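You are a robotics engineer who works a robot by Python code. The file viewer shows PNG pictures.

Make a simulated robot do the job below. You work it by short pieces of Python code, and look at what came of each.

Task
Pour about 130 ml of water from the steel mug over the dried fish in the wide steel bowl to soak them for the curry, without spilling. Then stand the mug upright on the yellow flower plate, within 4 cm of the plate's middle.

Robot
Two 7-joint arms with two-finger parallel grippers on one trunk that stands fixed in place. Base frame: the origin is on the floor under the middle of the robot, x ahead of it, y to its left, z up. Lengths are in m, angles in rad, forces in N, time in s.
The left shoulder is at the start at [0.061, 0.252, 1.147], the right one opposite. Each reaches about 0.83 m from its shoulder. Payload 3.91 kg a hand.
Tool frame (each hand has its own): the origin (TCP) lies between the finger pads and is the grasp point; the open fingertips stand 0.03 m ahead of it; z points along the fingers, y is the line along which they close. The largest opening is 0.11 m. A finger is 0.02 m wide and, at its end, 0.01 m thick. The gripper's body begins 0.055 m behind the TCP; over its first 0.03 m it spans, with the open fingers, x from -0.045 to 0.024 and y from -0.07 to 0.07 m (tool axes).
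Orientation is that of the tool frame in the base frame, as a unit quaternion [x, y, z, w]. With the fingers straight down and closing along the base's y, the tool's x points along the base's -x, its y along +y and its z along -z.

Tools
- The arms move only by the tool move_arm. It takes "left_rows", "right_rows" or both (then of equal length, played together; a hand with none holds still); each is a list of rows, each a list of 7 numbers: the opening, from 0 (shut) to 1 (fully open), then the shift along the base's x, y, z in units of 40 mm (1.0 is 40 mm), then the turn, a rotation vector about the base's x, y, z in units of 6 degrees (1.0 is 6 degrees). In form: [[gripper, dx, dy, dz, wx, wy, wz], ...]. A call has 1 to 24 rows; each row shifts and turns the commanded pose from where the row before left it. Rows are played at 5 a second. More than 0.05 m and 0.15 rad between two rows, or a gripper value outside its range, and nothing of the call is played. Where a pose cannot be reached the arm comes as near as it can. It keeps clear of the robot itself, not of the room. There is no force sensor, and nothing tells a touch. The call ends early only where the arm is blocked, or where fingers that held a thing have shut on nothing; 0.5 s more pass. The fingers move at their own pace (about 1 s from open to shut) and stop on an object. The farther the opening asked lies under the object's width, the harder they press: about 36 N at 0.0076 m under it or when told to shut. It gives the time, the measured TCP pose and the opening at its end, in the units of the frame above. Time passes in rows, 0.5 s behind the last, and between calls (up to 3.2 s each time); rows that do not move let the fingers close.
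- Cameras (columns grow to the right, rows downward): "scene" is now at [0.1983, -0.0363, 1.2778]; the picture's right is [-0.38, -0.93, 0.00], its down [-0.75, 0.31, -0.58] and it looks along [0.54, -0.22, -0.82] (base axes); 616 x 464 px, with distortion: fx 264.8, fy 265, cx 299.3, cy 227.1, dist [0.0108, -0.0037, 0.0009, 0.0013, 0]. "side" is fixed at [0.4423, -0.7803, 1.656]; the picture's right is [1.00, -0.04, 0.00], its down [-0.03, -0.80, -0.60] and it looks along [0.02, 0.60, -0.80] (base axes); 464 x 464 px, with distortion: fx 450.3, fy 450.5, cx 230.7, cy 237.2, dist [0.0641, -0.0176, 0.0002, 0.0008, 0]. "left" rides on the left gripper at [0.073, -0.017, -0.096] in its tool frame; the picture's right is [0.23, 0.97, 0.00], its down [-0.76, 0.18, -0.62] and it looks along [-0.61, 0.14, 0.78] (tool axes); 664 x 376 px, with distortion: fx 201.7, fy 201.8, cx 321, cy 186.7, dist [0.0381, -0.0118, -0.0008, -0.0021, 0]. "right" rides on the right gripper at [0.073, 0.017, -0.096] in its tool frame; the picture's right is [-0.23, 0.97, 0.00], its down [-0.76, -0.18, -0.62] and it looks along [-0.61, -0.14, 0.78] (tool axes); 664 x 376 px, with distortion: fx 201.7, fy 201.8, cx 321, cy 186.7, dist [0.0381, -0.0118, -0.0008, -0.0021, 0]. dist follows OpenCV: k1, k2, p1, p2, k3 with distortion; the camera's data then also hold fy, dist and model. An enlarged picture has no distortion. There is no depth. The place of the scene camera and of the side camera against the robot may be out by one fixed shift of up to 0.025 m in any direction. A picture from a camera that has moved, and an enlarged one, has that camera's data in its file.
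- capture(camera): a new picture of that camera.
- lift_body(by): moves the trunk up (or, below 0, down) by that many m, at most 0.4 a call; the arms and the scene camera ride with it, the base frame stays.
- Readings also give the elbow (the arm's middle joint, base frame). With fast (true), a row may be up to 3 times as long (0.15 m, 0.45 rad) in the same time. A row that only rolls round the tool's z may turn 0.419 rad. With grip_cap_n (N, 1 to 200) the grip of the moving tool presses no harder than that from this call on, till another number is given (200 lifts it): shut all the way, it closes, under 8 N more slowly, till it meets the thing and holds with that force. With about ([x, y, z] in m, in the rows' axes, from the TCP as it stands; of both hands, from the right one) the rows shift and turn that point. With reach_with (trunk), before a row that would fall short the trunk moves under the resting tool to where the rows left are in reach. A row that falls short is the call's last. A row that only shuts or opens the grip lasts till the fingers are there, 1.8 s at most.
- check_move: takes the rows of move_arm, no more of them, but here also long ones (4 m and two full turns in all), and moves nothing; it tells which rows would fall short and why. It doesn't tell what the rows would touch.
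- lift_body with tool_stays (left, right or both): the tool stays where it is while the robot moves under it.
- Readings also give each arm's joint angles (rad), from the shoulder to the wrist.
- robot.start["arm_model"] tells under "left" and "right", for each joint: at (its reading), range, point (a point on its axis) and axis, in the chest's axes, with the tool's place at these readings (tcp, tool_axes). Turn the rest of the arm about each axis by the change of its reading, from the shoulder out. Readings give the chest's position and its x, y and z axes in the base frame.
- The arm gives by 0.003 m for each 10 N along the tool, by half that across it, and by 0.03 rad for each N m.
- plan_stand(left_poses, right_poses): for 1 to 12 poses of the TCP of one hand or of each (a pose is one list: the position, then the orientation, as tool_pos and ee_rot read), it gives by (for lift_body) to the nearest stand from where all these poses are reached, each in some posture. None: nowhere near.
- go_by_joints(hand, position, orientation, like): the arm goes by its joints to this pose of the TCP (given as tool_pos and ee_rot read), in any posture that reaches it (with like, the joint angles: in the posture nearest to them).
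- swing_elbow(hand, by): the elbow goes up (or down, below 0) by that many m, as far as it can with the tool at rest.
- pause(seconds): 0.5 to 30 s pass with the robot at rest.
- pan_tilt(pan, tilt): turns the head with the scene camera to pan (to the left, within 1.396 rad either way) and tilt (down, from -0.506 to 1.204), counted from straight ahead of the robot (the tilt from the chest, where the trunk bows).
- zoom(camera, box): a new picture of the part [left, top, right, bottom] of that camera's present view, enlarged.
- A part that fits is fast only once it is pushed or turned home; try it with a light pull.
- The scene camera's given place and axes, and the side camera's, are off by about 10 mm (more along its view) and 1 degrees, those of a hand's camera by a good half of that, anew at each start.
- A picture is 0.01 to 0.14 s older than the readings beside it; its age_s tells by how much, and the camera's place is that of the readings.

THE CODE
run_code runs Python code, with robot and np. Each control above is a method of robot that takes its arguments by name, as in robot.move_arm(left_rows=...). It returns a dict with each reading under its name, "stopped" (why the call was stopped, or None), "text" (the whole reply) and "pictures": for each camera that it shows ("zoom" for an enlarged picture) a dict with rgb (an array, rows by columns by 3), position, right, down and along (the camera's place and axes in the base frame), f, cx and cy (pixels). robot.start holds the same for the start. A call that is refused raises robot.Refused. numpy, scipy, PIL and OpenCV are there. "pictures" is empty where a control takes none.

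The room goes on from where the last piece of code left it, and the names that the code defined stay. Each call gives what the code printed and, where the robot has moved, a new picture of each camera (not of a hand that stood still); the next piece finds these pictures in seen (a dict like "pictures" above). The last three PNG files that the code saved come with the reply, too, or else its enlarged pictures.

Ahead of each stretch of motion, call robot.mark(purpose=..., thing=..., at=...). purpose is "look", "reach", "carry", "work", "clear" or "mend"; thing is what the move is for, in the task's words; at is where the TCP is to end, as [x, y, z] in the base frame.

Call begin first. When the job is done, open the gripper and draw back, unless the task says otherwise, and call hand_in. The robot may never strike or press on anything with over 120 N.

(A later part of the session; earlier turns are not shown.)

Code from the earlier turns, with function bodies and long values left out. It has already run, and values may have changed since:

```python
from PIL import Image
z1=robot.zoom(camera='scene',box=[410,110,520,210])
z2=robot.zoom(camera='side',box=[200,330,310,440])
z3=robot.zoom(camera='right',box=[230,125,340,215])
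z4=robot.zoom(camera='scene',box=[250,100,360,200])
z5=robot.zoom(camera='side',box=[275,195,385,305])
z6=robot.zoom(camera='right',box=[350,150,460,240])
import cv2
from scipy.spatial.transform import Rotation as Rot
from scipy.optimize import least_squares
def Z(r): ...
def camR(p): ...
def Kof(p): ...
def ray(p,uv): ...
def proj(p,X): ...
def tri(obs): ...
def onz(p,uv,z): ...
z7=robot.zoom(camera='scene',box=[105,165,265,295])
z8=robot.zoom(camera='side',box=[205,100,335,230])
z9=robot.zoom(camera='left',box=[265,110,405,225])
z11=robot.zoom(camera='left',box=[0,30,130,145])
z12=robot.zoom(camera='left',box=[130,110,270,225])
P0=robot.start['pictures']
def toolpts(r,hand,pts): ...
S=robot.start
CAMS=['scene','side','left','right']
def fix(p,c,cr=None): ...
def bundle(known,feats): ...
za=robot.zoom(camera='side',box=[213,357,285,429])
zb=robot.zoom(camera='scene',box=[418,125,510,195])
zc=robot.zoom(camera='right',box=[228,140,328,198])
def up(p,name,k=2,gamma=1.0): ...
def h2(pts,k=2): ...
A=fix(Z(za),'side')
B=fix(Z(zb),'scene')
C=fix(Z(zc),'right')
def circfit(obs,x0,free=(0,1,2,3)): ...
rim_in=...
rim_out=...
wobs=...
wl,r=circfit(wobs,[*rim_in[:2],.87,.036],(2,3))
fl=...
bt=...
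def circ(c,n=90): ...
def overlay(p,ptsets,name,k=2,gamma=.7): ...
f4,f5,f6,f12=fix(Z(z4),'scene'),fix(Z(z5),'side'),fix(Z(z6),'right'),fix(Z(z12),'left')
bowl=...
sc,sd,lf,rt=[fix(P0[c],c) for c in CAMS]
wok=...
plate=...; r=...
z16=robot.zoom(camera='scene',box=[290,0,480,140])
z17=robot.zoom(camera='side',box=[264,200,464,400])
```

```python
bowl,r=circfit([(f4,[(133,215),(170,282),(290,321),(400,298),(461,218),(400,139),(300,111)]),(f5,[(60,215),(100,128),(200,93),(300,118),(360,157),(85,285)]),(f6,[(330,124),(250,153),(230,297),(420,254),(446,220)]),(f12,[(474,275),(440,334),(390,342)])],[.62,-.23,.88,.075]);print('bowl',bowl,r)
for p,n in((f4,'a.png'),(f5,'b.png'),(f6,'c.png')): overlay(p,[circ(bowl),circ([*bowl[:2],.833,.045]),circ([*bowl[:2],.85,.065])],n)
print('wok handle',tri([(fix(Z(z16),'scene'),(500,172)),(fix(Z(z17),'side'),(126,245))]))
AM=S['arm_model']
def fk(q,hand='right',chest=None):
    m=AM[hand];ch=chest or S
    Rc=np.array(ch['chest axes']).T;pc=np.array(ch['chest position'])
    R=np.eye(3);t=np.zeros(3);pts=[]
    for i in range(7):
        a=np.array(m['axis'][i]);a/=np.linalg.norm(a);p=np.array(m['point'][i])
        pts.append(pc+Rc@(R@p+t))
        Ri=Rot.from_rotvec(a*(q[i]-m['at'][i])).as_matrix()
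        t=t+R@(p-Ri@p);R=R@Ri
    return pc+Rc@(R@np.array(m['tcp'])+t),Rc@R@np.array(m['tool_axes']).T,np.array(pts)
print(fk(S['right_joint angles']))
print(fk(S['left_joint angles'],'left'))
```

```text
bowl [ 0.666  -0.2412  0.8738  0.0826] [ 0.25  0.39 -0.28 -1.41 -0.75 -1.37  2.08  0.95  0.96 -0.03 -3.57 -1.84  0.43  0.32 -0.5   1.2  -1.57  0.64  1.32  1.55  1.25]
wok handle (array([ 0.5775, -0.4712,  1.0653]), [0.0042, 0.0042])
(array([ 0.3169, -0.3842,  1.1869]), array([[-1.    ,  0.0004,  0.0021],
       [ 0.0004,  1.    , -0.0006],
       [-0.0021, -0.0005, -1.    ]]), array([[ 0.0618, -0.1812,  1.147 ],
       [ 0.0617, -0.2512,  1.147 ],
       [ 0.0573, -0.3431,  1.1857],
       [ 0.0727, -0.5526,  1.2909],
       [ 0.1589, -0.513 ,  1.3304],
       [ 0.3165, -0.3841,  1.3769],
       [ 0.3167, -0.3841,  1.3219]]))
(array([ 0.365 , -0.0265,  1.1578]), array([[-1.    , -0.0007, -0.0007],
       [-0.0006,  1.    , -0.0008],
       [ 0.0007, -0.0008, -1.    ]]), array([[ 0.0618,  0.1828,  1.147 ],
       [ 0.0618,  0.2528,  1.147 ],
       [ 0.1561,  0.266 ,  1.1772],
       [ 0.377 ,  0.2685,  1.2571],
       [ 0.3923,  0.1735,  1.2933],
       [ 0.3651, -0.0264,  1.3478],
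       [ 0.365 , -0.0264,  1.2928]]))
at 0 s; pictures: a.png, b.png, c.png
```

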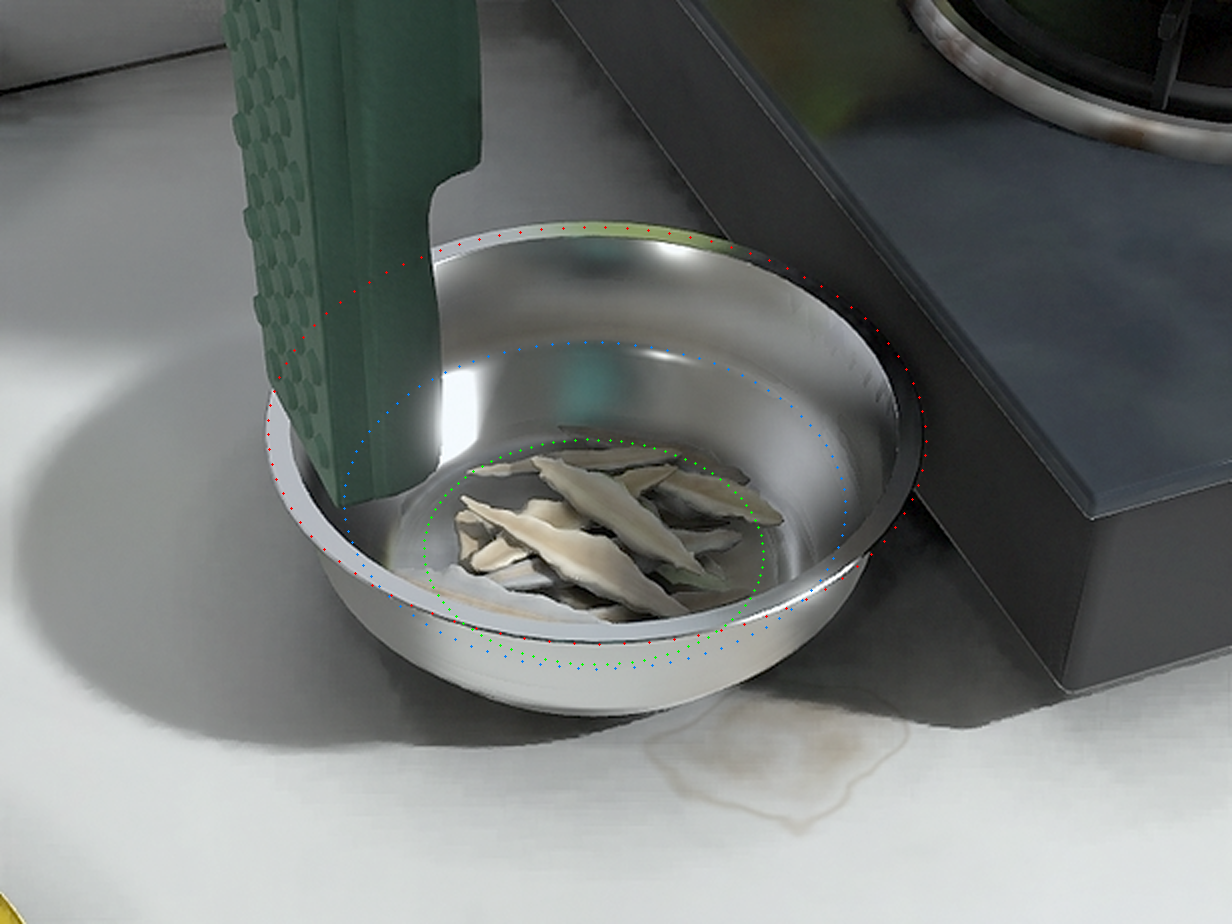

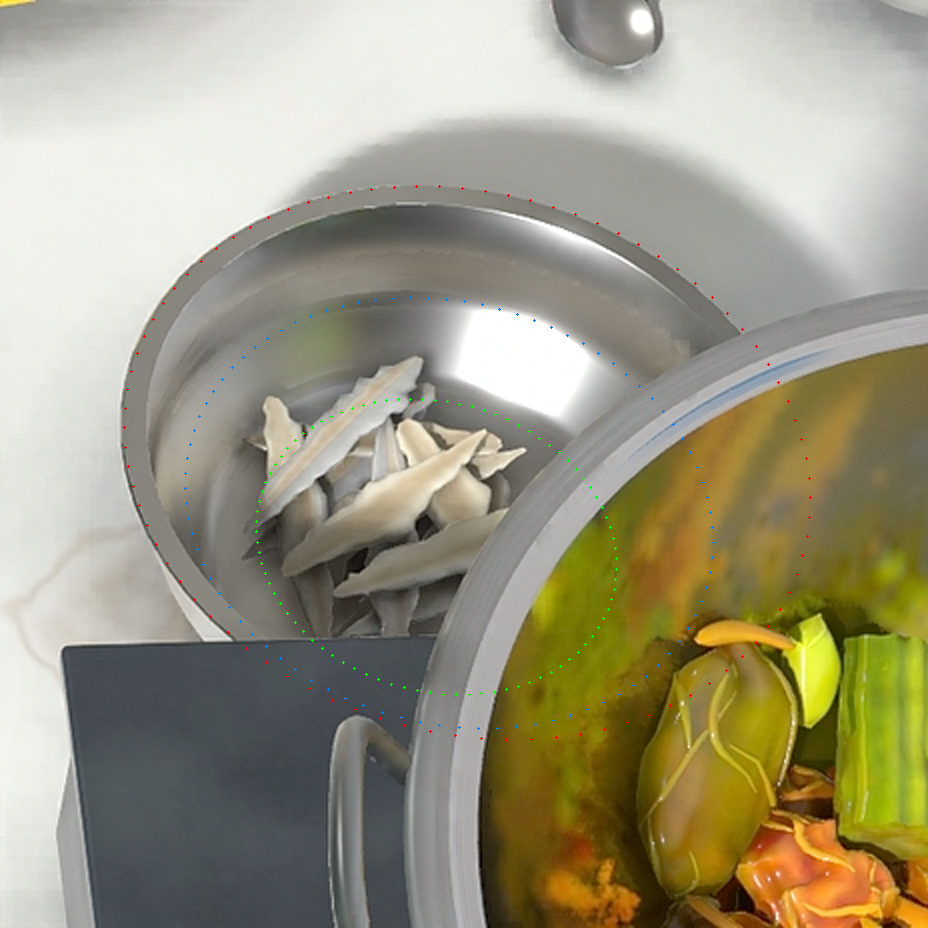

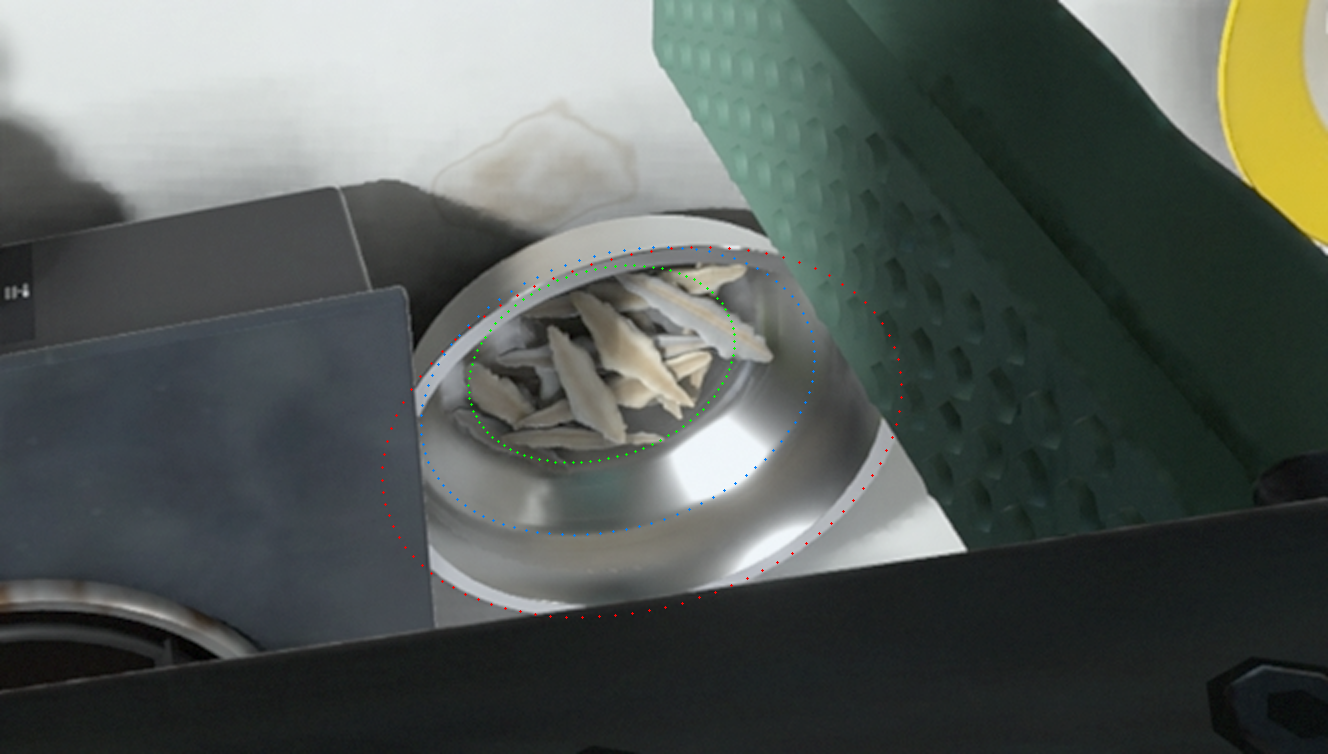

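```python
d2r=np.pi/180
def Rg(yaw,pitch,camup=True):
    y,p=yaw*d2r,pitch*d2r
    z=np.array([np.cos(p)*np.cos(y),np.cos(p)*np.sin(y),-np.sin(p)]);x=np.array([np.sin(p)*np.cos(y),np.sin(p)*np.sin(y),np.cos(p)])
    if not camup:x=-x
    return np.array([x,np.cross(z,x),z]).T
def hd(yaw): return np.array([np.cos(yaw*d2r),np.sin(yaw*d2r),0])
def torows(cur,poses,g):
    rows=[];p0,R0=cur
    gs=np.broadcast_to(g,len(poses))
    for (p,R),gg in zip(poses,gs):
        rows.append([float(gg),*((p-p0)/.04).tolist(),*(Rot.from_matrix(R@R0.T).as_rotvec()/(6*d2r)).tolist()]);p0,R0=p,R
    return rows
def pose(r): return np.array(r['right_tool_pos']),Rot.from_quat(r['right_ee_rot']).as_matrix()
lo,hi=np.array(AM['right']['range']).T
def ik(p,R,q0,ch=None):
    def res(q):
        pp,RR,_=fk(q,chest=ch);return np.r_[(pp-p)*10,Rot.from_matrix(RR@R.T).as_rotvec()*2,(q-q0)*.05]
    s=least_squares(res,np.clip(q0,lo+.03,hi-.03),bounds=(lo+.02,hi-.02));return s.x,np.linalg.norm(s.fun[:6])
def simik(poses,q,every=3,ch=None):
    q=np.array(q);out=[]
    for i,(p,R) in enumerate(poses):
        q,e=ik(p,R,q,ch);out.append(q)
        if every and (i%every==every-1 or i==len(poses)-1 or e>.02): pts=fk(q,chest=ch)[2];print(i,q.round(2),round(e,3),'elb',pts[3].round(2),'wr',pts[5].round(2))
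    return out
mug0=np.array([.486,-.5395])
def approach(yaw,pitch,turn,camup,n=24,back=.10):
    pg=np.r_[mug0,.882]-.012*hd(yaw);R=Rg(yaw,pitch,camup);pp=pg-back*R[:,2]
    p0,R0=pose(S);y0=180 if camup else 0
    # swing of z axis plus roll round it
    ax=np.cross(R0[:,2],R[:,2]);ang=np.arccos(R0[:,2]@R[:,2]);ax/=np.linalg.norm(ax)
    Rs=Rot.from_rotvec(ax*ang).as_matrix()@R0;roll=Rot.from_matrix(Rs.T@R).as_rotvec()[2]
    if turn>0 and roll<0: roll+=2*np.pi
    w0=p0-.19*R0[:,2];w1=pp-.19*R[:,2];out=[]
    for s in np.linspace(0,1,n+1)[1:]:
        Ri=Rot.from_rotvec(ax*ang*s).as_matrix()@R0@Rot.from_rotvec([0,0,roll*s]).as_matrix()
        out.append((p0+(pp-p0)*s,Ri))
    print('roll',roll/d2r)
    return out,(pg,R)
for args in [(-35,30,1,True),(-35,30,-1,True),(-35,40,-1,False)]:
    ps,g=approach(*args,n=20);print(args)
    simik(ps+[g],S['right_joint angles'],5)
    r=robot.check_move(right_rows=torows(pose(S),ps+[g],1));print(r['text'])
print(r.keys())
```

```text
roll 214.96207042813734
(-35, 30, 1, True)
4 [ 0.76  1.86  0.14  2.31 -1.31  1.65 -1.48] 0.001 elb [ 0.06 -0.57  1.25] wr [ 0.3  -0.38  1.31]
9 [ 0.99  1.85 -0.34  2.47 -1.78  1.42 -0.44] 0.001 elb [ 0.04 -0.57  1.23] wr [ 0.28 -0.38  1.22]
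11 [ 1.    1.84 -0.49  2.49 -1.99  1.36 -0.  ] 0.05 elb [ 0.05 -0.58  1.22] wr [ 0.28 -0.38  1.19]
12 [ 1.    1.82 -0.55  2.49 -2.1   1.33  0.21] 0.082 elb [ 0.05 -0.58  1.22] wr [ 0.29 -0.39  1.17]
13 [ 0.99  1.81 -0.62  2.49 -2.22  1.31  0.44] 0.102 elb [ 0.05 -0.58  1.21] wr [ 0.29 -0.39  1.15]
14 [ 0.98  1.79 -0.69  2.49 -2.35  1.29  0.68] 0.109 elb [ 0.05 -0.58  1.21] wr [ 0.28 -0.39  1.13]
15 [ 0.97  1.77 -0.76  2.49 -2.5   1.27  0.93] 0.099 elb [ 0.06 -0.58  1.2 ] wr [ 0.28 -0.39  1.11]
16 [ 0.96  1.75 -0.83  2.49 -2.65  1.27  1.18] 0.07 elb [ 0.06 -0.58  1.19] wr [ 0.28 -0.39  1.09]
18 [ 1.    1.7  -0.97  2.47 -2.84  1.3   1.61] 0.099 elb [ 0.07 -0.58  1.17] wr [ 0.28 -0.39  1.06]
19 [ 0.94  1.67 -0.93  2.43 -2.84  1.3   1.79] 0.23 elb [ 0.07 -0.58  1.16] wr [ 0.29 -0.39  1.05]
20 [ 1.05  1.5  -1.02  2.06 -2.84  1.08  1.64] 0.262 elb [ 0.1  -0.58  1.12] wr [ 0.36 -0.45  1.  ]
right hand would fall short: row 13, 14, 15, 16, 17, 19, 20, 21 (row 13: joint 4 at its end (1 is at the shoulder); short by 0.014 m and 0.209 rad; another posture of the arm reaches the last pose; with reach_with the robot looks for a place from which the rows are in reach)
roll -145.03792957186266
(-35, 30, -1, True)
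4 [ 0.32  1.67  0.69  2.32 -1.38  1.86 -2.98] 0.029 elb [ 0.09 -0.58  1.2 ] wr [ 0.3  -0.38  1.31]
5 [-0.22  1.65  1.21  2.38 -1.48  1.89 -2.98] 0.209 elb [ 0.1  -0.58  1.18] wr [ 0.29 -0.36  1.29]
6 [-0.24  1.68  1.16  2.45 -1.57  1.87 -2.98] 0.389 elb [ 0.11 -0.58  1.19] wr [ 0.29 -0.34  1.27]
7 [ 0.53  2.55 -0.2   2.49 -1.65  0.78 -2.98] 0.441 elb [ 0.07 -0.44  1.42] wr [ 0.29 -0.35  1.23]
8 [ 0.48  2.55 -0.25  2.49 -1.83  0.72 -2.98] 0.439 elb [ 0.08 -0.44  1.42] wr [ 0.29 -0.36  1.21]
9 [ 0.44  2.55 -0.32  2.49 -2.04  0.64 -2.98] 0.416 elb [ 0.09 -0.45  1.42] wr [ 0.29 -0.37  1.19]
10 [ 0.41  2.55 -0.39  2.49 -2.24  0.59 -2.98] 0.375 elb [ 0.1  -0.45  1.41] wr [ 0.28 -0.39  1.18]
11 [ 0.38  2.55 -0.43  2.49 -2.42  0.57 -2.98] 0.326 elb [ 0.11 -0.45  1.41] wr [ 0.28 -0.39  1.16]
12 [ 0.33  2.55 -0.45  2.49 -2.58  0.59 -2.98] 0.279 elb [ 0.12 -0.45  1.41] wr [ 0.28 -0.4   1.15]
13 [ 0.26  2.55 -0.46  2.49 -2.73  0.64 -2.98] 0.243 elb [ 0.14 -0.45  1.41] wr [ 0.28 -0.4   1.13]
14 [ 0.18  2.55 -0.45  2.49 -2.84  0.72 -2.98] 0.218 elb [ 0.16 -0.45  1.4 ] wr [ 0.28 -0.4   1.12]
15 [ 0.05  2.55 -0.37  2.49 -2.84  0.89 -2.98] 0.28 elb [ 0.19 -0.45  1.38] wr [ 0.28 -0.38  1.09]
16 [-0.1   2.55 -0.3   2.49 -2.84  1.07 -2.98] 0.406 elb [ 0.23 -0.45  1.36] wr [ 0.28 -0.37  1.07]
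17 [-0.23  2.55 -0.23  2.49 -2.84  1.26 -2.98] 0.555 elb [ 0.26 -0.44  1.34] wr [ 0.28 -0.36  1.04]
18 [-0.36  2.55 -0.18  2.48 -2.84  1.42 -2.98] 0.716 elb [ 0.28 -0.44  1.31] wr [ 0.27 -0.35  1.02]
19 [-0.49  2.55 -0.15  2.44 -2.84  1.55 -2.98] 0.879 elb [ 0.3  -0.44  1.28] wr [ 0.27 -0.35  0.99]
20 [-0.61  2.55 -0.14  2.07 -2.84  1.23 -2.98] 0.929 elb [ 0.31 -0.44  1.26] wr [ 0.35 -0.41  0.95]
right hand would fall short: row 6, 7, 8, 9, 10, 11, 12, 13, 14, 15, 16, 17, 18, 19, 20, 21 (row 6: joint 7 at its end (1 is at the shoulder); short by 0.012 m and 0.122 rad; another posture of the arm reaches the last pose; with reach_with the robot looks for a place from which the rows are in reach)
roll 34.96936269160342
(-35, 40, -1, False)
4 [ 0.64  1.79  0.3   2.27 -1.3   1.74 -2.27] 0.0 elb [ 0.07 -0.57  1.23] wr [ 0.31 -0.39  1.31]
9 [ 0.59  1.4   0.31  2.39 -1.81  1.92 -2.16] 0.001 elb [ 0.1  -0.58  1.1 ] wr [ 0.3  -0.39  1.24]
14 [ 0.31  1.15  0.4   2.45 -2.32  1.82 -2.18] 0.0 elb [ 0.07 -0.56  1.02] wr [ 0.29 -0.4   1.16]
19 [ 0.13  0.97  0.34  2.4  -2.78  1.52 -2.13] 0.0 elb [ 0.03 -0.53  0.97] wr [ 0.29 -0.41  1.07]
20 [ 0.28  1.01  0.09  2.05 -2.84  1.25 -2.1 ] 0.003 elb [ 0.06 -0.53  0.97] wr [ 0.36 -0.45  1.  ]
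every row is in reach
dict_keys(['stopped', 'text', 'every row is in reach', 'pictures'])
at 0 s; pictures: scene, side
```

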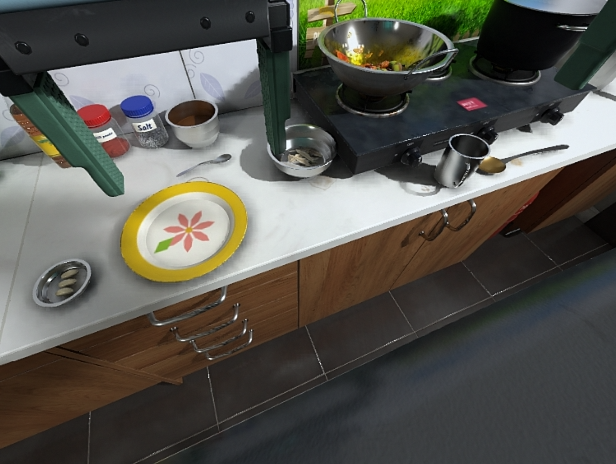

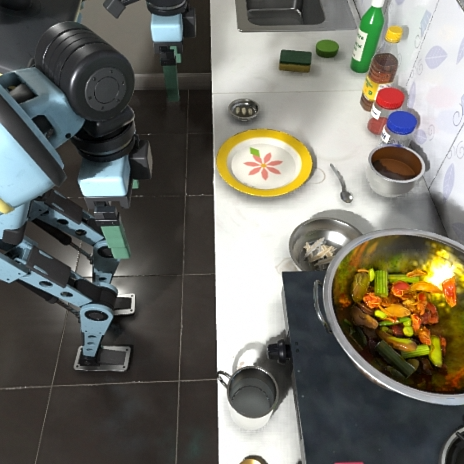

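```python
def ikel(p,R,ez,branch,ch=None):
    best=None
    for j5,j7 in [(0,-1.5),(0,1.5),(-2,1.5),(-2,-1.5),(2,1.5),(2,-1.5)]:
        q0=np.array([.6,1.2,-.3,2.,j5,branch*1.,j7])
        def res(q):
            pp,RR,pts=fk(q,chest=ch);return np.r_[(pp-p)*10,Rot.from_matrix(RR@R.T).as_rotvec()*2,(pts[3,2]-ez)*3]
        l=lo.copy();h=hi.copy();l[4]=l[6]=-6;h[4]=h[6]=6
        if branch>0:l[5]=0
        else:h[5]=0
        s=least_squares(res,q0,bounds=(l,h),max_nfev=60)
        if best is None or s.cost<best.cost:best=s
        if best.cost<1e-8:break
    q=best.x.copy();q[[4,6]]=(q[[4,6]]+np.pi)%(2*np.pi)-np.pi
    return q,np.linalg.norm(best.fun)
H=.092;GZ=.055;GB=.012;PITCH=30
def mugR(yaw,tilt): return Rot.from_euler('ZX',[yaw,tilt],degrees=True).as_matrix()
def tcp_from_mug(base,Rm): return base+Rm@np.array([-GB,0,GZ]),Rm@Rg(0,PITCH)
def tcp_from_lip(lip,yaw,tilt,side=-1):
    Rm=mugR(yaw,tilt);return tcp_from_mug(np.array(lip)-Rm@np.array([0,side*.04,H]),Rm)
g=tcp_from_mug(np.r_[mug0,.825],mugR(-30,0))
keys={'pre':(g[0]-.085*g[1][:,2],g[1]),'grasp':g,'mid':tcp_from_mug(np.array([.5,-.35,.93]),mugR(0,0)),
'p0':tcp_from_lip([.66,-.2,.99],20,0),'p1':tcp_from_lip([.66,-.2,.92],20,78),'place':tcp_from_mug(np.array([.556,.05,.83]),mugR(40,0))}
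for k,(p,R) in keys.items():
    print(k,p)
    for ez in (.95,1.05,1.15):
        for b in(1,-1):
            q,e=ikel(p,R,ez,b);print('  ',ez,b,q.round(2),round(e,3),fk(q)[2][3].round(2))
```

```text
pre [ 0.4119 -0.4967  0.9225]
   0.95 1 [-0.06  0.85  0.38  2.38 -3.01  1.2   0.97] 0.0 [-0.02 -0.51  0.95]
   0.95 -1 [-0.06  0.85  0.38  2.38  0.13 -1.2  -2.17] 0.0 [-0.02 -0.51  0.95]
   1.05 1 [-0.34  1.19  0.44  2.38 -3.05  1.15  1.39] 0.0 [ 0.   -0.57  1.05]
   1.05 -1 [-0.34  1.19  0.44  2.38  0.09 -1.16 -1.75] 0.0 [ 0.   -0.57  1.05]
   1.15 1 [ 1.57  1.7  -1.67  2.38 -3.11  1.13  1.81] 0.0 [ 0.05 -0.59  1.15]
   1.15 -1 [ 1.56  1.7  -1.66  2.38  0.03 -1.13 -1.33] 0.0 [ 0.05 -0.59  1.15]
grasp [ 0.4756 -0.5335  0.88  ]
   0.95 1 [ 0.16  0.92  0.17  2.07 -3.04  1.03  1.01] 0.0 [ 0.03 -0.52  0.95]
   0.95 -1 [ 0.16  0.92  0.17  2.07  0.11 -1.03 -2.13] 0.0 [ 0.03 -0.52  0.95]
   1.05 1 [ 0.11  1.29 -0.04  2.07 -3.08  1.    1.48] 0.0 [ 0.06 -0.57  1.05]
   1.05 -1 [ 0.11  1.29 -0.04  2.07  0.07 -1.   -1.66] 0.0 [ 0.06 -0.57  1.05]
   1.15 1 [-0.49  1.68  0.32  2.07 -3.13  0.98  1.96] 0.0 [ 0.11 -0.58  1.15]
   1.15 -1 [-0.5   1.68  0.32  2.07  0.01 -0.98 -1.19] 0.0 [ 0.11 -0.58  1.15]
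mid [ 0.488 -0.35   0.985]
   0.95 1 [ 0.49  0.93 -0.01  2.4  -2.68  1.23  0.69] 0.0 [ 0.1  -0.52  0.95]
   0.95 -1 [ 0.49  0.93 -0.01  2.4   0.46 -1.23 -2.45] 0.0 [ 0.1  -0.52  0.95]
   1.05 1 [ 0.61  1.28 -0.3   2.4  -2.73  1.07  1.07] 0.0 [ 0.11 -0.57  1.05]
   1.05 -1 [ 0.62  1.28 -0.3   2.4   0.42 -1.07 -2.08] 0.0 [ 0.11 -0.57  1.05]
   1.15 1 [ 2.31  1.45 -2.14  2.4  -2.83  0.94  1.45] 0.0 [ 0.13 -0.58  1.15]
   1.15 -1 [ 2.31  1.45 -2.14  2.4   0.31 -0.94 -1.69] 0.0 [ 0.13 -0.58  1.15]
p0 [ 0.635  -0.1665  0.953 ]
   0.95 1 [ 1.18  0.61 -0.74  1.86 -2.68  1.02  0.55] 0.0 [ 0.27 -0.42  0.95]
   0.95 -1 [ 1.18  0.61 -0.74  1.86  0.46 -1.02 -2.6 ] 0.0 [ 0.27 -0.42  0.95]
   1.05 1 [ 1.6   0.8  -1.32  1.86 -2.68  0.84  0.99] 0.0 [ 0.3  -0.47  1.05]
   1.05 -1 [ 1.6   0.8  -1.32  1.86  0.47 -0.84 -2.15] 0.0 [ 0.3  -0.47  1.05]
   1.15 1 [ 2.08  0.78 -1.95  1.86 -2.78  0.69  1.47] 0.0 [ 0.32 -0.46  1.15]
   1.15 -1 [ 2.08  0.78 -1.94  1.86  0.36 -0.69 -1.68] 0.0 [ 0.32 -0.46  1.15]
p1 [ 0.6335 -0.1623  0.9514]
   0.95 1 [ 1.1   0.71 -0.74  1.62 -1.32  0.37  0.5 ] 0.0 [ 0.24 -0.45  0.95]
   0.95 -1 [ 1.1   0.71 -0.74  1.62  1.82 -0.37 -2.64] 0.0 [ 0.24 -0.45  0.95]
   1.05 1 [ 1.58  0.88 -1.48  1.62  0.58  0.16 -1.08] 0.0 [ 0.28 -0.49  1.05]
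   1.05 -1 [ 1.58  0.88 -1.48  1.62 -2.55 -0.16  2.06] 0.0 [ 0.28 -0.49  1.05]
   1.15 1 [ 2.11  0.77 -2.25  1.62  1.51  0.52 -1.67] 0.0 [ 0.32 -0.47  1.15]
   1.15 -1 [ 2.11  0.77 -2.26  1.62 -1.63 -0.52  1.47] 0.0 [ 0.32 -0.47  1.15]
place [0.5468 0.0423 0.885 ]
   0.95 1 [ 1.33  0.39 -1.26  1.83 -2.86  0.88  0.79] 0.0 [ 0.31 -0.35  0.95]
   0.95 -1 [ 1.33  0.39 -1.26  1.83  0.28 -0.89 -2.35] 0.0 [ 0.31 -0.35  0.95]
   1.05 1 [ 1.73  0.42 -1.74  1.83 -2.94  0.79  1.31] 0.0 [ 0.36 -0.36  1.05]
   1.05 -1 [ 1.73  0.42 -1.74  1.83  0.21 -0.79 -1.83] 0.0 [ 0.36 -0.36  1.05]
   1.15 1 [ 2.08  0.28 -2.17  1.83 -3.07  0.73  1.88] 0.0 [ 0.39 -0.32  1.15]
   1.15 -1 [ 2.08  0.28 -2.17  1.83  0.07 -0.73 -1.27] 0.0 [ 0.39 -0.32  1.15]
at 0 s; pictures: none, as the robot has not moved
```

```python
for PITCH in (25,30):
  for yaw in (-20,-10,0):
    print('pitch',PITCH,'yaw',yaw)
    lipxy=bowl[:2]+.035*hd(yaw+90)[:2]
    for t,zl in ((0,.99),(50,.93),(80,.91)):
        p,R=tcp_from_lip([*lipxy,zl],yaw,t)
        print('  ',t,p.round(3),[ikel(p,R,ez,-1)[0].round(2).tolist() for ez in (1.0,1.1)])
```

```text
pitch 25 yaw -20
   0 [ 0.68  -0.167  0.953] [[1.5, 0.41, -1.18, 1.59, -0.02, -1.48, -1.79], [1.89, 0.45, -1.72, 1.59, 0.29, -1.43, -1.41]]
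   50 [ 0.685 -0.153  0.937] [[1.48, 0.55, -1.3, 1.65, -0.14, -1.06, -0.82], [1.89, 0.55, -1.87, 1.65, -0.01, -1.09, -0.38]]
   80 [ 0.682 -0.163  0.943] [[1.46, 0.63, -1.37, 1.66, -0.44, -0.93, -0.09], [1.9, 0.59, -1.99, 1.66, -0.34, -1.08, 0.34]]
pitch 25 yaw -10
   0 [ 0.667 -0.165  0.953] [[1.48, 0.51, -1.18, 1.71, 0.04, -1.35, -1.85], [1.88, 0.56, -1.72, 1.71, 0.25, -1.29, -1.47]]
   50 [ 0.67  -0.151  0.937] [[1.45, 0.64, -1.27, 1.73, -0.09, -0.88, -0.89], [1.89, 0.65, -1.87, 1.73, -0.1, -0.92, -0.41]]
   80 [ 0.668 -0.162  0.943] [[1.42, 0.71, -1.33, 1.71, -0.46, -0.71, -0.1], [1.89, 0.68, -1.98, 1.71, -0.49, -0.89, 0.39]]
pitch 25 yaw 0
   0 [ 0.654 -0.166  0.953] [[1.45, 0.61, -1.16, 1.81, 0.11, -1.19, -1.94], [1.87, 0.66, -1.72, 1.81, 0.21, -1.13, -1.55]]
   50 [ 0.654 -0.152  0.937] [[1.4, 0.73, -1.22, 1.78, -0.0, -0.68, -1.02], [1.88, 0.74, -1.86, 1.78, -0.18, -0.71, -0.43]]
   80 [ 0.654 -0.163  0.943] [[1.38, 0.78, -1.27, 1.73, -0.49, -0.47, -0.09], [1.89, 0.76, -1.97, 1.73, -0.68, -0.7, 0.5]]
pitch 30 yaw -20
   0 [ 0.68  -0.167  0.953] [[1.5, 0.4, -1.12, 1.57, 0.07, -1.5, -1.85], [1.88, 0.46, -1.67, 1.57, 0.38, -1.41, -1.48]]
   50 [ 0.685 -0.153  0.937] [[1.47, 0.58, -1.25, 1.66, -0.03, -0.99, -0.9], [1.89, 0.59, -1.83, 1.66, 0.04, -0.99, -0.45]]
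   80 [ 0.682 -0.163  0.943] [[1.45, 0.66, -1.34, 1.67, -0.42, -0.8, -0.11], [1.9, 0.63, -1.97, 1.67, -0.39, -0.96, 0.35]]
pitch 30 yaw -10
   0 [ 0.667 -0.165  0.953] [[1.48, 0.5, -1.13, 1.7, 0.14, -1.38, -1.92], [1.87, 0.56, -1.67, 1.7, 0.35, -1.29, -1.55]]
   50 [ 0.67  -0.151  0.937] [[1.43, 0.66, -1.22, 1.73, 0.05, -0.81, -1.02], [1.88, 0.68, -1.83, 1.73, -0.02, -0.8, -0.49]]
   80 [ 0.668 -0.162  0.943] [[1.41, 0.73, -1.29, 1.7, -0.44, -0.58, -0.12], [1.89, 0.71, -1.96, 1.7, -0.55, -0.77, 0.43]]
pitch 30 yaw 0
   0 [ 0.654 -0.166  0.953] [[1.45, 0.59, -1.11, 1.79, 0.22, -1.24, -2.03], [1.86, 0.66, -1.66, 1.79, 0.34, -1.13, -1.65]]
   50 [ 0.654 -0.152  0.937] [[1.39, 0.74, -1.17, 1.76, 0.2, -0.62, -1.2], [1.87, 0.76, -1.82, 1.76, -0.07, -0.59, -0.54]]
   80 [ 0.654 -0.163  0.943] [[1.37, 0.79, -1.23, 1.7, -0.45, -0.34, -0.13], [1.88, 0.78, -1.95, 1.7, -0.8, -0.58, 0.59]]
at 0 s; pictures: none, as the robot has not moved
```

```python
def onplane(p,uv,p0,n):
    o,v=ray(p,uv);return o+v*((p0-o)@n)/(v@n)
f11=fix(Z(z11),'left');f2=fix(Z(z2),'side')
hz=140;n=hd(hz+90)
for uv in [(50,225),(60,190),(90,180),(150,200),(70,300),(130,375)]:
    X=onplane(A,h2(uv),np.r_[mug0,.88],n);print('handle',uv,round((X[:2]-mug0)@hd(hz)[:2],4),round(X[2],4))
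X=onz(A,h2((57,197)),.882)[:2]-mug0;print(np.linalg.norm(X),np.arctan2(X[1],X[0])/d2r)
print('knob',[onz(f2,u,.873).round(3) for u in[(281,115),(286,65),(300,128),(328,145),(350,149),(350,39)]])
# finger profile from the scene picture (left hand, -y finger, plane x_tool=+0.01)
Rl=Rot.from_quat(S['left_ee_rot']).as_matrix();pl=np.array(S['left_tool_pos'])
for uv in [(168,253),(219,235),(215,100),(241,80),(238,0)]:
    print('finger',((onplane(f4,uv,pl+.01*Rl[:,0],Rl[:,0])-pl)@Rl).round(4))
```

```text
handle (50, 225) 0.0731 0.8644
handle (60, 190) 0.0711 0.8805
handle (90, 180) 0.0658 0.8926
handle (150, 200) 0.0559 0.9019
handle (70, 300) 0.0702 0.8411
handle (130, 375) 0.0599 0.8298
0.07041724685810408 141.12985247922467
knob [array([ 0.517, -0.468,  0.873]), array([ 0.521, -0.446,  0.873]), array([ 0.524, -0.474,  0.873]), array([ 0.535, -0.481,  0.873]), array([ 0.544, -0.483,  0.873]), array([ 0.549, -0.435,  0.873])]
finger [ 0.01   -0.0549  0.0291]
finger [ 0.01   -0.0641  0.0281]
finger [ 0.01   -0.0644  0.0028]
finger [ 0.01   -0.0687  0.0004]
finger [ 0.01   -0.0685 -0.0122]
at 0 s; pictures: none, as the robot has not moved
```

```python
PITCH=25;GB=.015;GZ=.057;YG=-22
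g=tcp_from_mug(np.r_[mug0,.825],mugR(YG,0))
pre=(g[0]-.075*hd(YG)+np.array([0,0,.065]),g[1])
def boxpts(a,b,n=4):
    return np.array(np.meshgrid(*[np.linspace(a[i],b[i],n) for i in range(3)])).reshape(3,-1).T
def handpts(wd=.11):
    P=[boxpts([-.01,s*wd/2,0],[.01,s*(wd/2+.01),.03],3) for s in(-1,1)]+[boxpts([-.012,s*wd/2,-.055],[.012,s*(wd/2+.015),0],4) for s in(-1,1)]
    P+=[boxpts([-.045,-.07,-.085],[.024,.07,-.055],7),boxpts([-.05,-.07,-.14],[.035,.07,-.085],5),boxpts([.04,-.03,-.125],[.095,.045,-.075]),boxpts([-.05,-.05,-.24],[.05,.05,-.14])]
    return np.vstack(P)
def sdbox(P,a,b):
    a,b=np.array(a),np.array(b);q=np.abs(P-(a+b)/2)-(b-a)/2
    return np.linalg.norm(np.maximum(q,0),axis=1)+np.minimum(q.max(1),0)
def sdcyl(P,c,r,z0,z1):
    q=np.c_[np.linalg.norm(P[:,:2]-np.array(c),axis=1)-r,np.abs(P[:,2]-(z0+z1)/2)-(z1-z0)/2]
    return np.linalg.norm(np.maximum(q,0),axis=1)+np.minimum(q.max(1),0)
OBS={'counter':lambda P:sdbox(P,[.43,-2,0],[1.1,2,.825]),'stove':lambda P:sdbox(P,[.555,-1.05,.825],[.93,-.315,.905]),
'knob':lambda P:np.minimum(sdbox(P,[.517,-.474,.855],[.56,-.44,.892]),sdbox(P,[.534,-.484,.848],[.56,-.433,.898])),
'wok':lambda P:sdcyl(P,wok[:2],.146,.97,1.035),'wokh':lambda P:sdbox(P,[.572,-.53,1.0],[.62,-.41,1.075]),
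'bowl':lambda P:np.hypot(np.linalg.norm(P[:,:2]-bowl[:2],axis=1)-.079,np.maximum(P[:,2]-.872,0))-.004,
'cup':lambda P:sdcyl(P,[.81,-.04],.07,.825,.90),'lhand':lambda P:sdbox(P,[.33,-.1,1.127],[.41,.045,1.4]),
'plate':lambda P:np.hypot(np.maximum(np.abs(np.linalg.norm(P[:,:2]-plate[:2],axis=1)-.107)-.012,0),np.maximum(P[:,2]-.846,0))}
def clear(P,extra={}):
    d={k:f(P).min() for k,f in {**OBS,**extra}.items()};k=sorted(d,key=d.get)[:2];return [(a,round(d[a],3)) for a in k]
MUG={'mug':lambda P:sdcyl(P,mug0,.041,.825,.917),'handle':lambda P:sdcyl(P,mug0+.058*hd(140)[:2],.013,.845,.9)}
print('cup',onz(sc,(191,113),.89),onz(sd,(396,163),.89))
q0=np.array(S['right_joint angles'])
qp,e=ikel(*pre,1.02,-1);print(pre[0],qp,e)
for like in (qp,np.array([.5,1.15,-.3,2.35,.1,-1.3,-1.9])):
    q1,e=ik(*pre,like);print(q1,e)
    for s in np.linspace(0,1,11):
        p,R,pts=fk(q0+(q1-q0)*s);print(round(s,1),p.round(3),R[:,2].round(2),pts[3].round(2),clear(p+handpts()@R.T,MUG))
```

```text
cup [ 0.8663 -0.0216  0.89  ] [ 0.854  -0.0161  0.89  ]
[ 0.4026 -0.5058  0.947 ] [ 2.7298  2.1494 -2.5058  2.401   0.1521 -0.9218 -2.0354] 3.1289617209932616e-13
[ 2.7298  2.1494 -2.5058  2.401   0.1521 -0.9218 -2.0354] 1.9694546918943618e-13
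0.0 [ 0.317 -0.384  1.187] [ 0. -0. -1.] [ 0.07 -0.55  1.29] [('lhand', np.float64(0.214)), ('wokh', np.float64(0.258))]
0.1 [ 0.328 -0.364  1.173] [ 0.1   0.24 -0.97] [ 0.04 -0.55  1.29] [('lhand', np.float64(0.193)), ('wokh', np.float64(0.245))]
0.2 [ 0.343 -0.352  1.171] [ 0.25  0.45 -0.86] [ 0.02 -0.55  1.28] [('lhand', np.float64(0.181)), ('wokh', np.float64(0.231))]
0.3 [ 0.362 -0.353  1.177] [ 0.43  0.6  -0.68] [-0.01 -0.56  1.26] [('lhand', np.float64(0.191)), ('wokh', np.float64(0.214))]
0.4 [ 0.383 -0.37   1.187] [ 0.63  0.64 -0.45] [-0.04 -0.56  1.24] [('wokh', np.float64(0.194)), ('lhand', np.float64(0.227))]
0.5 [ 0.4   -0.405  1.191] [ 0.81  0.55 -0.21] [-0.06 -0.56  1.21] [('wokh', np.float64(0.171)), ('wok', np.float64(0.209))]
0.6 [ 0.411 -0.45   1.181] [ 0.93  0.36 -0.04] [-0.07 -0.56  1.18] [('wokh', np.float64(0.15)), ('wok', np.float64(0.186))]
0.7 [ 0.416 -0.496  1.149] [0.99 0.11 0.04] [-0.08 -0.55  1.14] [('wokh', np.float64(0.131)), ('wok', np.float64(0.162))]
0.8 [ 0.416 -0.526  1.094] [ 0.99 -0.12 -0.02] [-0.08 -0.55  1.1 ] [('wokh', np.float64(0.119)), ('wok', np.float64(0.142))]
0.9 [ 0.411 -0.531  1.022] [ 0.94 -0.29 -0.19] [-0.07 -0.55  1.06] [('mug', np.float64(0.083)), ('handle', np.float64(0.096))]
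1.0 [ 0.403 -0.506  0.947] [ 0.84 -0.34 -0.42] [-0.05 -0.54  1.02] [('handle', np.float64(0.036)), ('mug', np.float64(0.046))]
[-0.2315  0.8371  0.5843  2.4008  0.235  -0.9634 -2.2793] 0.003604388237234911
0.0 [ 0.317 -0.384  1.187] [ 0. -0. -1.] [ 0.07 -0.55  1.29] [('lhand', np.float64(0.214)), ('wokh', np.float64(0.258))]
0.1 [ 0.34  -0.33   1.162] [ 0.06  0.36 -0.93] [ 0.09 -0.57  1.25] [('lhand', np.float64(0.158)), ('wokh', np.float64(0.222))]
0.2 [ 0.358 -0.283  1.16 ] [ 0.11  0.67 -0.74] [ 0.09 -0.58  1.22] [('lhand', np.float64(0.114)), ('wokh', np.float64(0.197))]
0.3 [ 0.379 -0.254  1.175] [ 0.2   0.87 -0.46] [ 0.09 -0.58  1.18] [('lhand', np.float64(0.097)), ('wokh', np.float64(0.188))]
0.4 [ 0.404 -0.251  1.194] [ 0.34  0.93 -0.15] [ 0.09 -0.58  1.14] [('lhand', np.float64(0.114)), ('wokh', np.float64(0.181))]
0.5 [ 0.433 -0.274  1.205] [0.53 0.84 0.11] [ 0.08 -0.58  1.1 ] [('lhand', np.float64(0.128)), ('wokh', np.float64(0.174))]
0.6 [ 0.46  -0.317  1.197] [0.73 0.64 0.26] [ 0.06 -0.58  1.07] [('wokh', np.float64(0.151)), ('lhand', np.float64(0.164))]
0.7 [ 0.478 -0.373  1.163] [0.9  0.36 0.26] [ 0.04 -0.56  1.03] [('wokh', np.float64(0.127)), ('wok', np.float64(0.162))]
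0.8 [ 0.478 -0.43   1.105] [0.99 0.07 0.12] [ 0.01 -0.55  1.01] [('wokh', np.float64(0.072)), ('wok', np.float64(0.109))]
0.9 [ 0.453 -0.477  1.029] [ 0.98 -0.18 -0.12] [-0.02 -0.53  0.98] [('wokh', np.float64(0.077)), ('wok', np.float64(0.1))]
1.0 [ 0.403 -0.506  0.947] [ 0.84 -0.34 -0.42] [-0.05 -0.51  0.97] [('handle', np.float64(0.036)), ('mug', np.float64(0.046))]
at 0 s; pictures: none, as the robot has not moved
```

```python
def ikfix(p,R,q0,j,v):
    def res(q):
        pp,RR,_=fk(q);return np.r_[(pp-p)*10,Rot.from_matrix(RR@R.T).as_rotvec()*2,(q[j]-v)*3]
    s=least_squares(res,q0,bounds=(lo,hi));return s.x,np.linalg.norm(s.fun)
q=np.array([-0.23,0.84,0.58,2.4,0.23,-0.96,-2.28]);cands={}
for j,v in [(1,.7),(1,.9),(1,1.1),(1,1.3),(1,1.5),(1,1.7),(1,1.9)]:
    q,e=ikfix(*pre,q,j,v);cands[v]=q
    path=[fk(q0+(q-q0)*s) for s in np.linspace(0,1,21)];P=np.array([a[0] for a in path])
    cl=min([clear(p+handpts()@R.T,MUG)[0] for p,R,_ in path],key=lambda a:a[1])
    print(q.round(2),round(e,4),'elb',path[-1][2][3].round(2),'len',np.linalg.norm(np.diff(P,axis=0),axis=1).sum().round(3),cl, 'grasp',ik(*g,q)[0].round(2))
```

```text
[-0.11  0.7   0.58  2.4   0.3  -1.01 -2.48] 0.0 elb [-0.05 -0.48  0.93] len 0.646 ('handle', np.float64(0.036)) grasp [ 0.13  0.69  0.34  2.07  0.2  -0.84 -2.52]
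[-0.3   0.9   0.6   2.4   0.2  -0.94 -2.18] 0.0 elb [-0.05 -0.52  0.99] len 0.61 ('handle', np.float64(0.036)) grasp [ 0.04  0.9   0.26  2.07  0.11 -0.8  -2.21]
[-0.58  1.1   0.72  2.4   0.08 -0.9  -1.85] 0.0 elb [-0.04 -0.56  1.06] len 0.585 ('handle', np.float64(0.036)) grasp [-0.69  1.54  0.52  2.07 -0.2  -0.83 -1.24]
[-1.15  1.29  1.11  2.4  -0.06 -0.93 -1.47] 0.051 elb [-0.   -0.58  1.14] len 0.582 ('mug', np.float64(0.029)) grasp [-1.13  1.55  0.96  2.07 -0.21 -0.84 -1.22]
[-1.15  1.44  1.07  2.39 -0.1  -1.15 -1.39] 0.371 elb [ 0.04 -0.58  1.13] len 0.602 ('mug', np.float64(0.023)) grasp [-1.13  1.55  0.96  2.07 -0.21 -0.84 -1.22]
[ 1.43  1.75 -1.57  2.39 -0.14 -1.06 -1.29] 0.2384 elb [ 0.04 -0.58  1.16] len 0.451 ('mug', np.float64(0.028)) grasp [ 1.41  1.59 -1.59  2.07 -0.21 -0.84 -1.2 ]
[ 2.14  1.9  -2.14  2.4  -0.03 -0.9  -1.56] 0.0 elb [-0.02 -0.57  1.12] len 0.416 ('handle', np.float64(0.036)) grasp [ 2.07  1.59 -2.24  2.07 -0.21 -0.84 -1.22]
at 0 s; pictures: none, as the robot has not moved
```

```python
from scipy.interpolate import PchipInterpolator,CubicSpline
def ease(n):
    t=np.linspace(0,1,n+1)[1:];return (1-np.cos(np.pi*t))/2
def smoothpath(W,n,wts=None):
    W=np.array(W,float);d=np.r_[0,np.cumsum(np.linalg.norm(np.diff(W[:,:3],axis=0),axis=1))];d/=d[-1]
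    return PchipInterpolator(d,W)(ease(n))
def mugpts():
    P=[circ([0,0,z,r],24) for z,r in[(0,.034),(.005,.037),(.02,.038),(.035,.038),(.05,.0385),(.065,.039),(.08,.039),(.092,.0405)]]
    t=np.linspace(-np.pi/2,np.pi/2,9);P.append(np.outer(.038+.032*np.cos(t),hd(140-YG))+np.outer(.05+.031*np.sin(t),[0,0,1]))
    return np.vstack(P)
YP=-12
def base_from_lip(lip,yaw,t): return np.array(lip)-mugR(yaw,t)@np.array([0,-.04,H])
def st2pose(s): return tcp_from_mug(np.array(s[:3]),mugR(s[3],s[4]))
lipxy=bowl[:2]+.035*hd(YP+90)[:2]
carry=smoothpath([[*mug0,.825,YG,0],[.482,-.535,.89,YG,0],[.48,-.47,.935,-20,0],[.5,-.33,.945,-15,0],[.58,-.2,.925,YP,0],[.675,-.15,.9,YP,10]],24)
pour=[[*base_from_lip([*lipxy,zl],YP,t),YP,t] for t,zl in[(20,.965),(35,.945),(50,.925),(65,.915),(80,.91)]]
place=smoothpath([[.675,-.13,.9,YP,10],[.62,-.02,.89,15,0],[.56,.045,.865,35,0],[.556,.05,.83,35,0]],12)
allst=[*carry,*pour,*pour[::-1],*place]
for v in (.9,1.9):
    print(v);simik([g]+[st2pose(s) for s in allst],cands[v],4)
for s in allst:
    p,R=st2pose(s);print(np.round(s,3),'hand',[(a,float(b)) for a,b in clear(p+handpts(.077)@R.T)],'mug',[(a,float(b)) for a,b in clear(np.array(s[:3])+mugpts()@mugR(s[3],s[4]).T)])
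```

```text
0.9
3 [ 0.02  0.94  0.31  2.11  0.16 -0.85 -2.21] 0.0 elb [ 0.01 -0.53  0.96] wr [ 0.31 -0.47  0.99]
7 [ 0.03  1.04  0.4   2.28  0.29 -1.05 -2.19] 0.0 elb [ 0.02 -0.54  0.99] wr [ 0.31 -0.44  1.06]
11 [ 0.55  0.97 -0.14  2.47  0.16 -1.44 -2.15] 0.001 elb [ 0.11 -0.52  0.96] wr [ 0.31 -0.32  1.08]
15 [ 0.93  0.57 -0.58  2.32 -0.11 -1.63 -2.26] 0.0 elb [ 0.22 -0.42  0.9 ] wr [ 0.36 -0.2   1.07]
19 [ 1.07  0.35 -0.69  1.98 -0.2  -1.49 -2.21] 0.0 elb [ 0.27 -0.35  0.9 ] wr [ 0.44 -0.14  1.05]
23 [ 1.11  0.28 -0.66  1.77 -0.19 -1.31 -2.13] 0.0 elb [ 0.28 -0.32  0.91] wr [ 0.48 -0.13  1.04]
27 [ 0.92  0.2  -0.43  1.72 -0.09 -0.84 -1.77] 0.0 elb [ 0.23 -0.31  0.87] wr [ 0.49 -0.18  0.98]
31 [ 0.86  0.16 -0.34  1.72 -0.02 -0.69 -1.67] 0.0 elb [ 0.22 -0.29  0.85] wr [ 0.49 -0.19  0.97]
35 [ 1.12  0.21 -0.67  1.74 -0.23 -1.31 -2.15] 0.0 elb [ 0.28 -0.3   0.9 ] wr [ 0.49 -0.11  1.04]
39 [ 1.13  0.22 -0.82  1.81 -0.1  -1.25 -2.35] 0.0 elb [ 0.29 -0.3   0.9 ] wr [ 0.45 -0.07  1.03]
43 [ 1.1   0.28 -0.97  1.91  0.16 -1.01 -2.54] 0.0 elb [ 0.27 -0.32  0.9 ] wr [ 0.41 -0.06  1.  ]
46 [ 1.04  0.27 -0.99  1.86  0.09 -0.93 -2.53] 0.0 elb [ 0.26 -0.32  0.88] wr [ 0.4  -0.06  0.97]
1.9
3 [ 2.1   1.64 -2.19  2.11 -0.12 -0.83 -1.34] 0.0 elb [ 0.06 -0.58  1.13] wr [ 0.31 -0.47  0.99]
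7 [ 2.17  1.71 -2.02  2.29  0.16 -0.94 -1.61] 0.0 elb [ 0.04 -0.58  1.13] wr [ 0.31 -0.44  1.06]
11 [ 2.17  1.4  -2.    2.47  0.19 -1.31 -1.47] 0.0 elb [ 0.15 -0.57  1.15] wr [ 0.31 -0.32  1.08]
15 [ 2.09  0.89 -1.93  2.32  0.27 -1.55 -1.31] 0.0 elb [ 0.29 -0.49  1.15] wr [ 0.36 -0.2   1.07]
19 [ 2.02  0.62 -1.87  1.98  0.3  -1.44 -1.27] 0.0 elb [ 0.35 -0.42  1.14] wr [ 0.44 -0.14  1.05]
23 [ 1.97  0.56 -1.83  1.77  0.27 -1.27 -1.21] 0.0 elb [ 0.36 -0.4   1.12] wr [ 0.48 -0.13  1.04]
27 [ 1.69  0.66 -1.62  1.72 -0.1  -0.94 -0.6 ] 0.001 elb [ 0.33 -0.43  1.05] wr [ 0.49 -0.18  0.98]
31 [ 1.58  0.69 -1.5   1.72 -0.28 -0.85 -0.34] 0.001 elb [ 0.31 -0.44  1.03] wr [ 0.49 -0.19  0.97]
35 [ 1.95  0.5  -1.81  1.74  0.27 -1.29 -1.22] 0.0 elb [ 0.37 -0.38  1.12] wr [ 0.49 -0.11  1.04]
39 [ 1.99  0.41 -1.88  1.81  0.24 -1.18 -1.39] 0.0 elb [ 0.38 -0.36  1.13] wr [ 0.45 -0.07  1.03]
43 [ 1.95  0.38 -1.94  1.91  0.08 -0.89 -1.46] 0.0 elb [ 0.38 -0.35  1.11] wr [ 0.41 -0.06  1.  ]
46 [ 1.87  0.36 -1.96  1.86 -0.01 -0.89 -1.43] 0.0 elb [ 0.38 -0.34  1.09] wr [ 0.4  -0.06  0.97]
[  0.486  -0.539   0.828 -22.      0.   ] hand [('knob', 0.022), ('stove', 0.036)] mug [('counter', 0.003), ('stove', 0.03)]
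[  0.485  -0.539   0.836 -22.      0.   ] hand [('knob', 0.023), ('stove', 0.036)] mug [('counter', 0.011), ('stove', 0.031)]
[  0.484  -0.539   0.849 -22.      0.   ] hand [('knob', 0.023), ('stove', 0.037)] mug [('counter', 0.024), ('stove', 0.032)]
[  0.483  -0.538   0.865 -22.      0.   ] hand [('knob', 0.025), ('stove', 0.041)] mug [('stove', 0.034), ('knob', 0.035)]
[  0.482  -0.536   0.883 -22.      0.   ] hand [('knob', 0.035), ('stove', 0.049)] mug [('knob', 0.034), ('stove', 0.035)]
[  0.481  -0.53    0.901 -21.873   0.   ] hand [('knob', 0.047), ('stove', 0.058)] mug [('knob', 0.032), ('stove', 0.037)]
[  0.481  -0.507   0.92  -21.198   0.   ] hand [('knob', 0.064), ('wokh', 0.064)] mug [('knob', 0.032), ('stove', 0.043)]
[  0.48   -0.476   0.934 -20.206   0.   ] hand [('wokh', 0.061), ('knob', 0.077)] mug [('knob', 0.041), ('stove', 0.05)]
[  0.481  -0.446   0.938 -19.17    0.   ] hand [('wokh', 0.06), ('knob', 0.085)] mug [('knob', 0.045), ('wokh', 0.051)]
[  0.484  -0.412   0.942 -17.878   0.   ] hand [('wokh', 0.067), ('stove', 0.086)] mug [('wokh', 0.047), ('knob', 0.048)]
[  0.49   -0.376   0.944 -16.507   0.   ] hand [('wokh', 0.077), ('stove', 0.086)] mug [('wokh', 0.049), ('stove', 0.05)]
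[  0.498  -0.34    0.945 -15.298   0.   ] hand [('wokh', 0.074), ('stove', 0.086)] mug [('stove', 0.046), ('wokh', 0.062)]
[  0.507  -0.307   0.944 -14.348   0.   ] hand [('wokh', 0.08), ('stove', 0.089)] mug [('stove', 0.042), ('wokh', 0.081)]
[  0.523  -0.274   0.941 -13.419   0.   ] hand [('lhand', 0.076), ('stove', 0.078)] mug [('stove', 0.04), ('bowl', 0.073)]
[  0.542  -0.244   0.935 -12.645   0.   ] hand [('lhand', 0.048), ('stove', 0.071)] mug [('stove', 0.049), ('bowl', 0.06)]
[  0.562  -0.218   0.93  -12.15    0.   ] hand [('lhand', 0.025), ('stove', 0.077)] mug [('bowl', 0.054), ('stove', 0.067)]
[  0.582  -0.199   0.925 -12.      0.009] hand [('lhand', 0.006), ('bowl', 0.084)] mug [('bowl', 0.049), ('stove', 0.083)]
[  0.601  -0.184   0.919 -12.      1.031] hand [('lhand', 0.003), ('bowl', 0.079)] mug [('bowl', 0.043), ('counter', 0.094)]
[  0.621  -0.172   0.914 -12.      3.049] hand [('lhand', 0.014), ('bowl', 0.076)] mug [('bowl', 0.037), ('counter', 0.087)]
[  0.639  -0.163   0.91  -12.      5.293] hand [('lhand', 0.031), ('bowl', 0.073)] mug [('bowl', 0.031), ('counter', 0.081)]
[  0.654  -0.157   0.905 -12.      7.287] hand [('lhand', 0.044), ('bowl', 0.068)] mug [('bowl', 0.027), ('counter', 0.076)]
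[  0.666  -0.153   0.902 -12.      8.786] hand [('lhand', 0.055), ('bowl', 0.06)] mug [('bowl', 0.023), ('counter', 0.072)]
[  0.673  -0.151   0.901 -12.      9.697] hand [('bowl', 0.055), ('lhand', 0.061)] mug [('bowl', 0.021), ('counter', 0.07)]
[  0.675  -0.15    0.9   -12.     10.   ] hand [('bowl', 0.053), ('lhand', 0.064)] mug [('bowl', 0.02), ('cup', 0.069)]
[  0.688  -0.139   0.892 -12.     20.   ] hand [('bowl', 0.03), ('cup', 0.071)] mug [('bowl', 0.006), ('cup', 0.054)]
[  0.691  -0.123   0.893 -12.     35.   ] hand [('bowl', 0.015), ('counter', 0.06)] mug [('bowl', 0.005), ('cup', 0.045)]
[  0.693  -0.113   0.897 -12.     50.   ] hand [('bowl', 0.007), ('counter', 0.043)] mug [('bowl', 0.011), ('cup', 0.041)]
[  0.694  -0.109   0.912 -12.     65.   ] hand [('bowl', 0.003), ('counter', 0.041)] mug [('bowl', 0.019), ('cup', 0.044)]
[  0.694  -0.112   0.933 -12.     80.   ] hand [('bowl', 0.003), ('stove', 0.031)] mug [('bowl', 0.028), ('cup', 0.052)]
[  0.694  -0.112   0.933 -12.     80.   ] hand [('bowl', 0.003), ('stove', 0.031)] mug [('bowl', 0.028), ('cup', 0.052)]
[  0.694  -0.109   0.912 -12.     65.   ] hand [('bowl', 0.003), ('counter', 0.041)] mug [('bowl', 0.019), ('cup', 0.044)]
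[  0.693  -0.113   0.897 -12.     50.   ] hand [('bowl', 0.007), ('counter', 0.043)] mug [('bowl', 0.011), ('cup', 0.041)]
[  0.691  -0.123   0.893 -12.     35.   ] hand [('bowl', 0.015), ('counter', 0.06)] mug [('bowl', 0.005), ('cup', 0.045)]
[  0.688  -0.139   0.892 -12.     20.   ] hand [('bowl', 0.03), ('cup', 0.071)] mug [('bowl', 0.006), ('cup', 0.054)]
[  0.674  -0.126   0.9   -11.062   9.457] hand [('bowl', 0.053), ('lhand', 0.058)] mug [('bowl', 0.019), ('cup', 0.056)]
[ 0.669 -0.113  0.9   -8.312  7.895] hand [('bowl', 0.052), ('lhand', 0.054)] mug [('bowl', 0.024), ('cup', 0.053)]
[ 0.661 -0.095  0.899 -3.942  5.558] hand [('lhand', 0.047), ('bowl', 0.055)] mug [('bowl', 0.038), ('cup', 0.052)]
[ 0.65  -0.071  0.897  1.746  2.942] hand [('lhand', 0.037), ('bowl', 0.067)] mug [('plate', 0.052), ('cup', 0.056)]
[ 0.636 -0.045  0.894  8.361  0.803] hand [('lhand', 0.03), ('plate', 0.084)] mug [('plate', 0.048), ('cup', 0.068)]
[ 0.619 -0.018  0.89  15.459  0.   ] hand [('lhand', 0.034), ('plate', 0.08)] mug [('plate', 0.044), ('counter', 0.065)]
[ 0.595  0.009  0.884 24.281  0.   ] hand [('lhand', 0.039), ('plate', 0.073)] mug [('plate', 0.038), ('counter', 0.059)]
[ 0.572  0.033  0.876 32.031  0.   ] hand [('lhand', 0.047), ('plate', 0.069)] mug [('plate', 0.048), ('counter', 0.051)]
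[ 0.56   0.045  0.866 34.994  0.   ] hand [('lhand', 0.058), ('plate', 0.059)] mug [('counter', 0.041), ('plate', 0.057)]
[ 0.557  0.049  0.85  35.     0.   ] hand [('plate', 0.043), ('counter', 0.06)] mug [('counter', 0.025), ('plate', 0.047)]
[ 0.556  0.05   0.835 35.     0.   ] hand [('plate', 0.029), ('counter', 0.045)] mug [('counter', 0.01), ('plate', 0.038)]
[ 0.556  0.05   0.83  35.     0.   ] hand [('plate', 0.023), ('counter', 0.04)] mug [('counter', 0.005), ('plate', 0.035)]
at 0 s; pictures: none, as the robot has not moved
```

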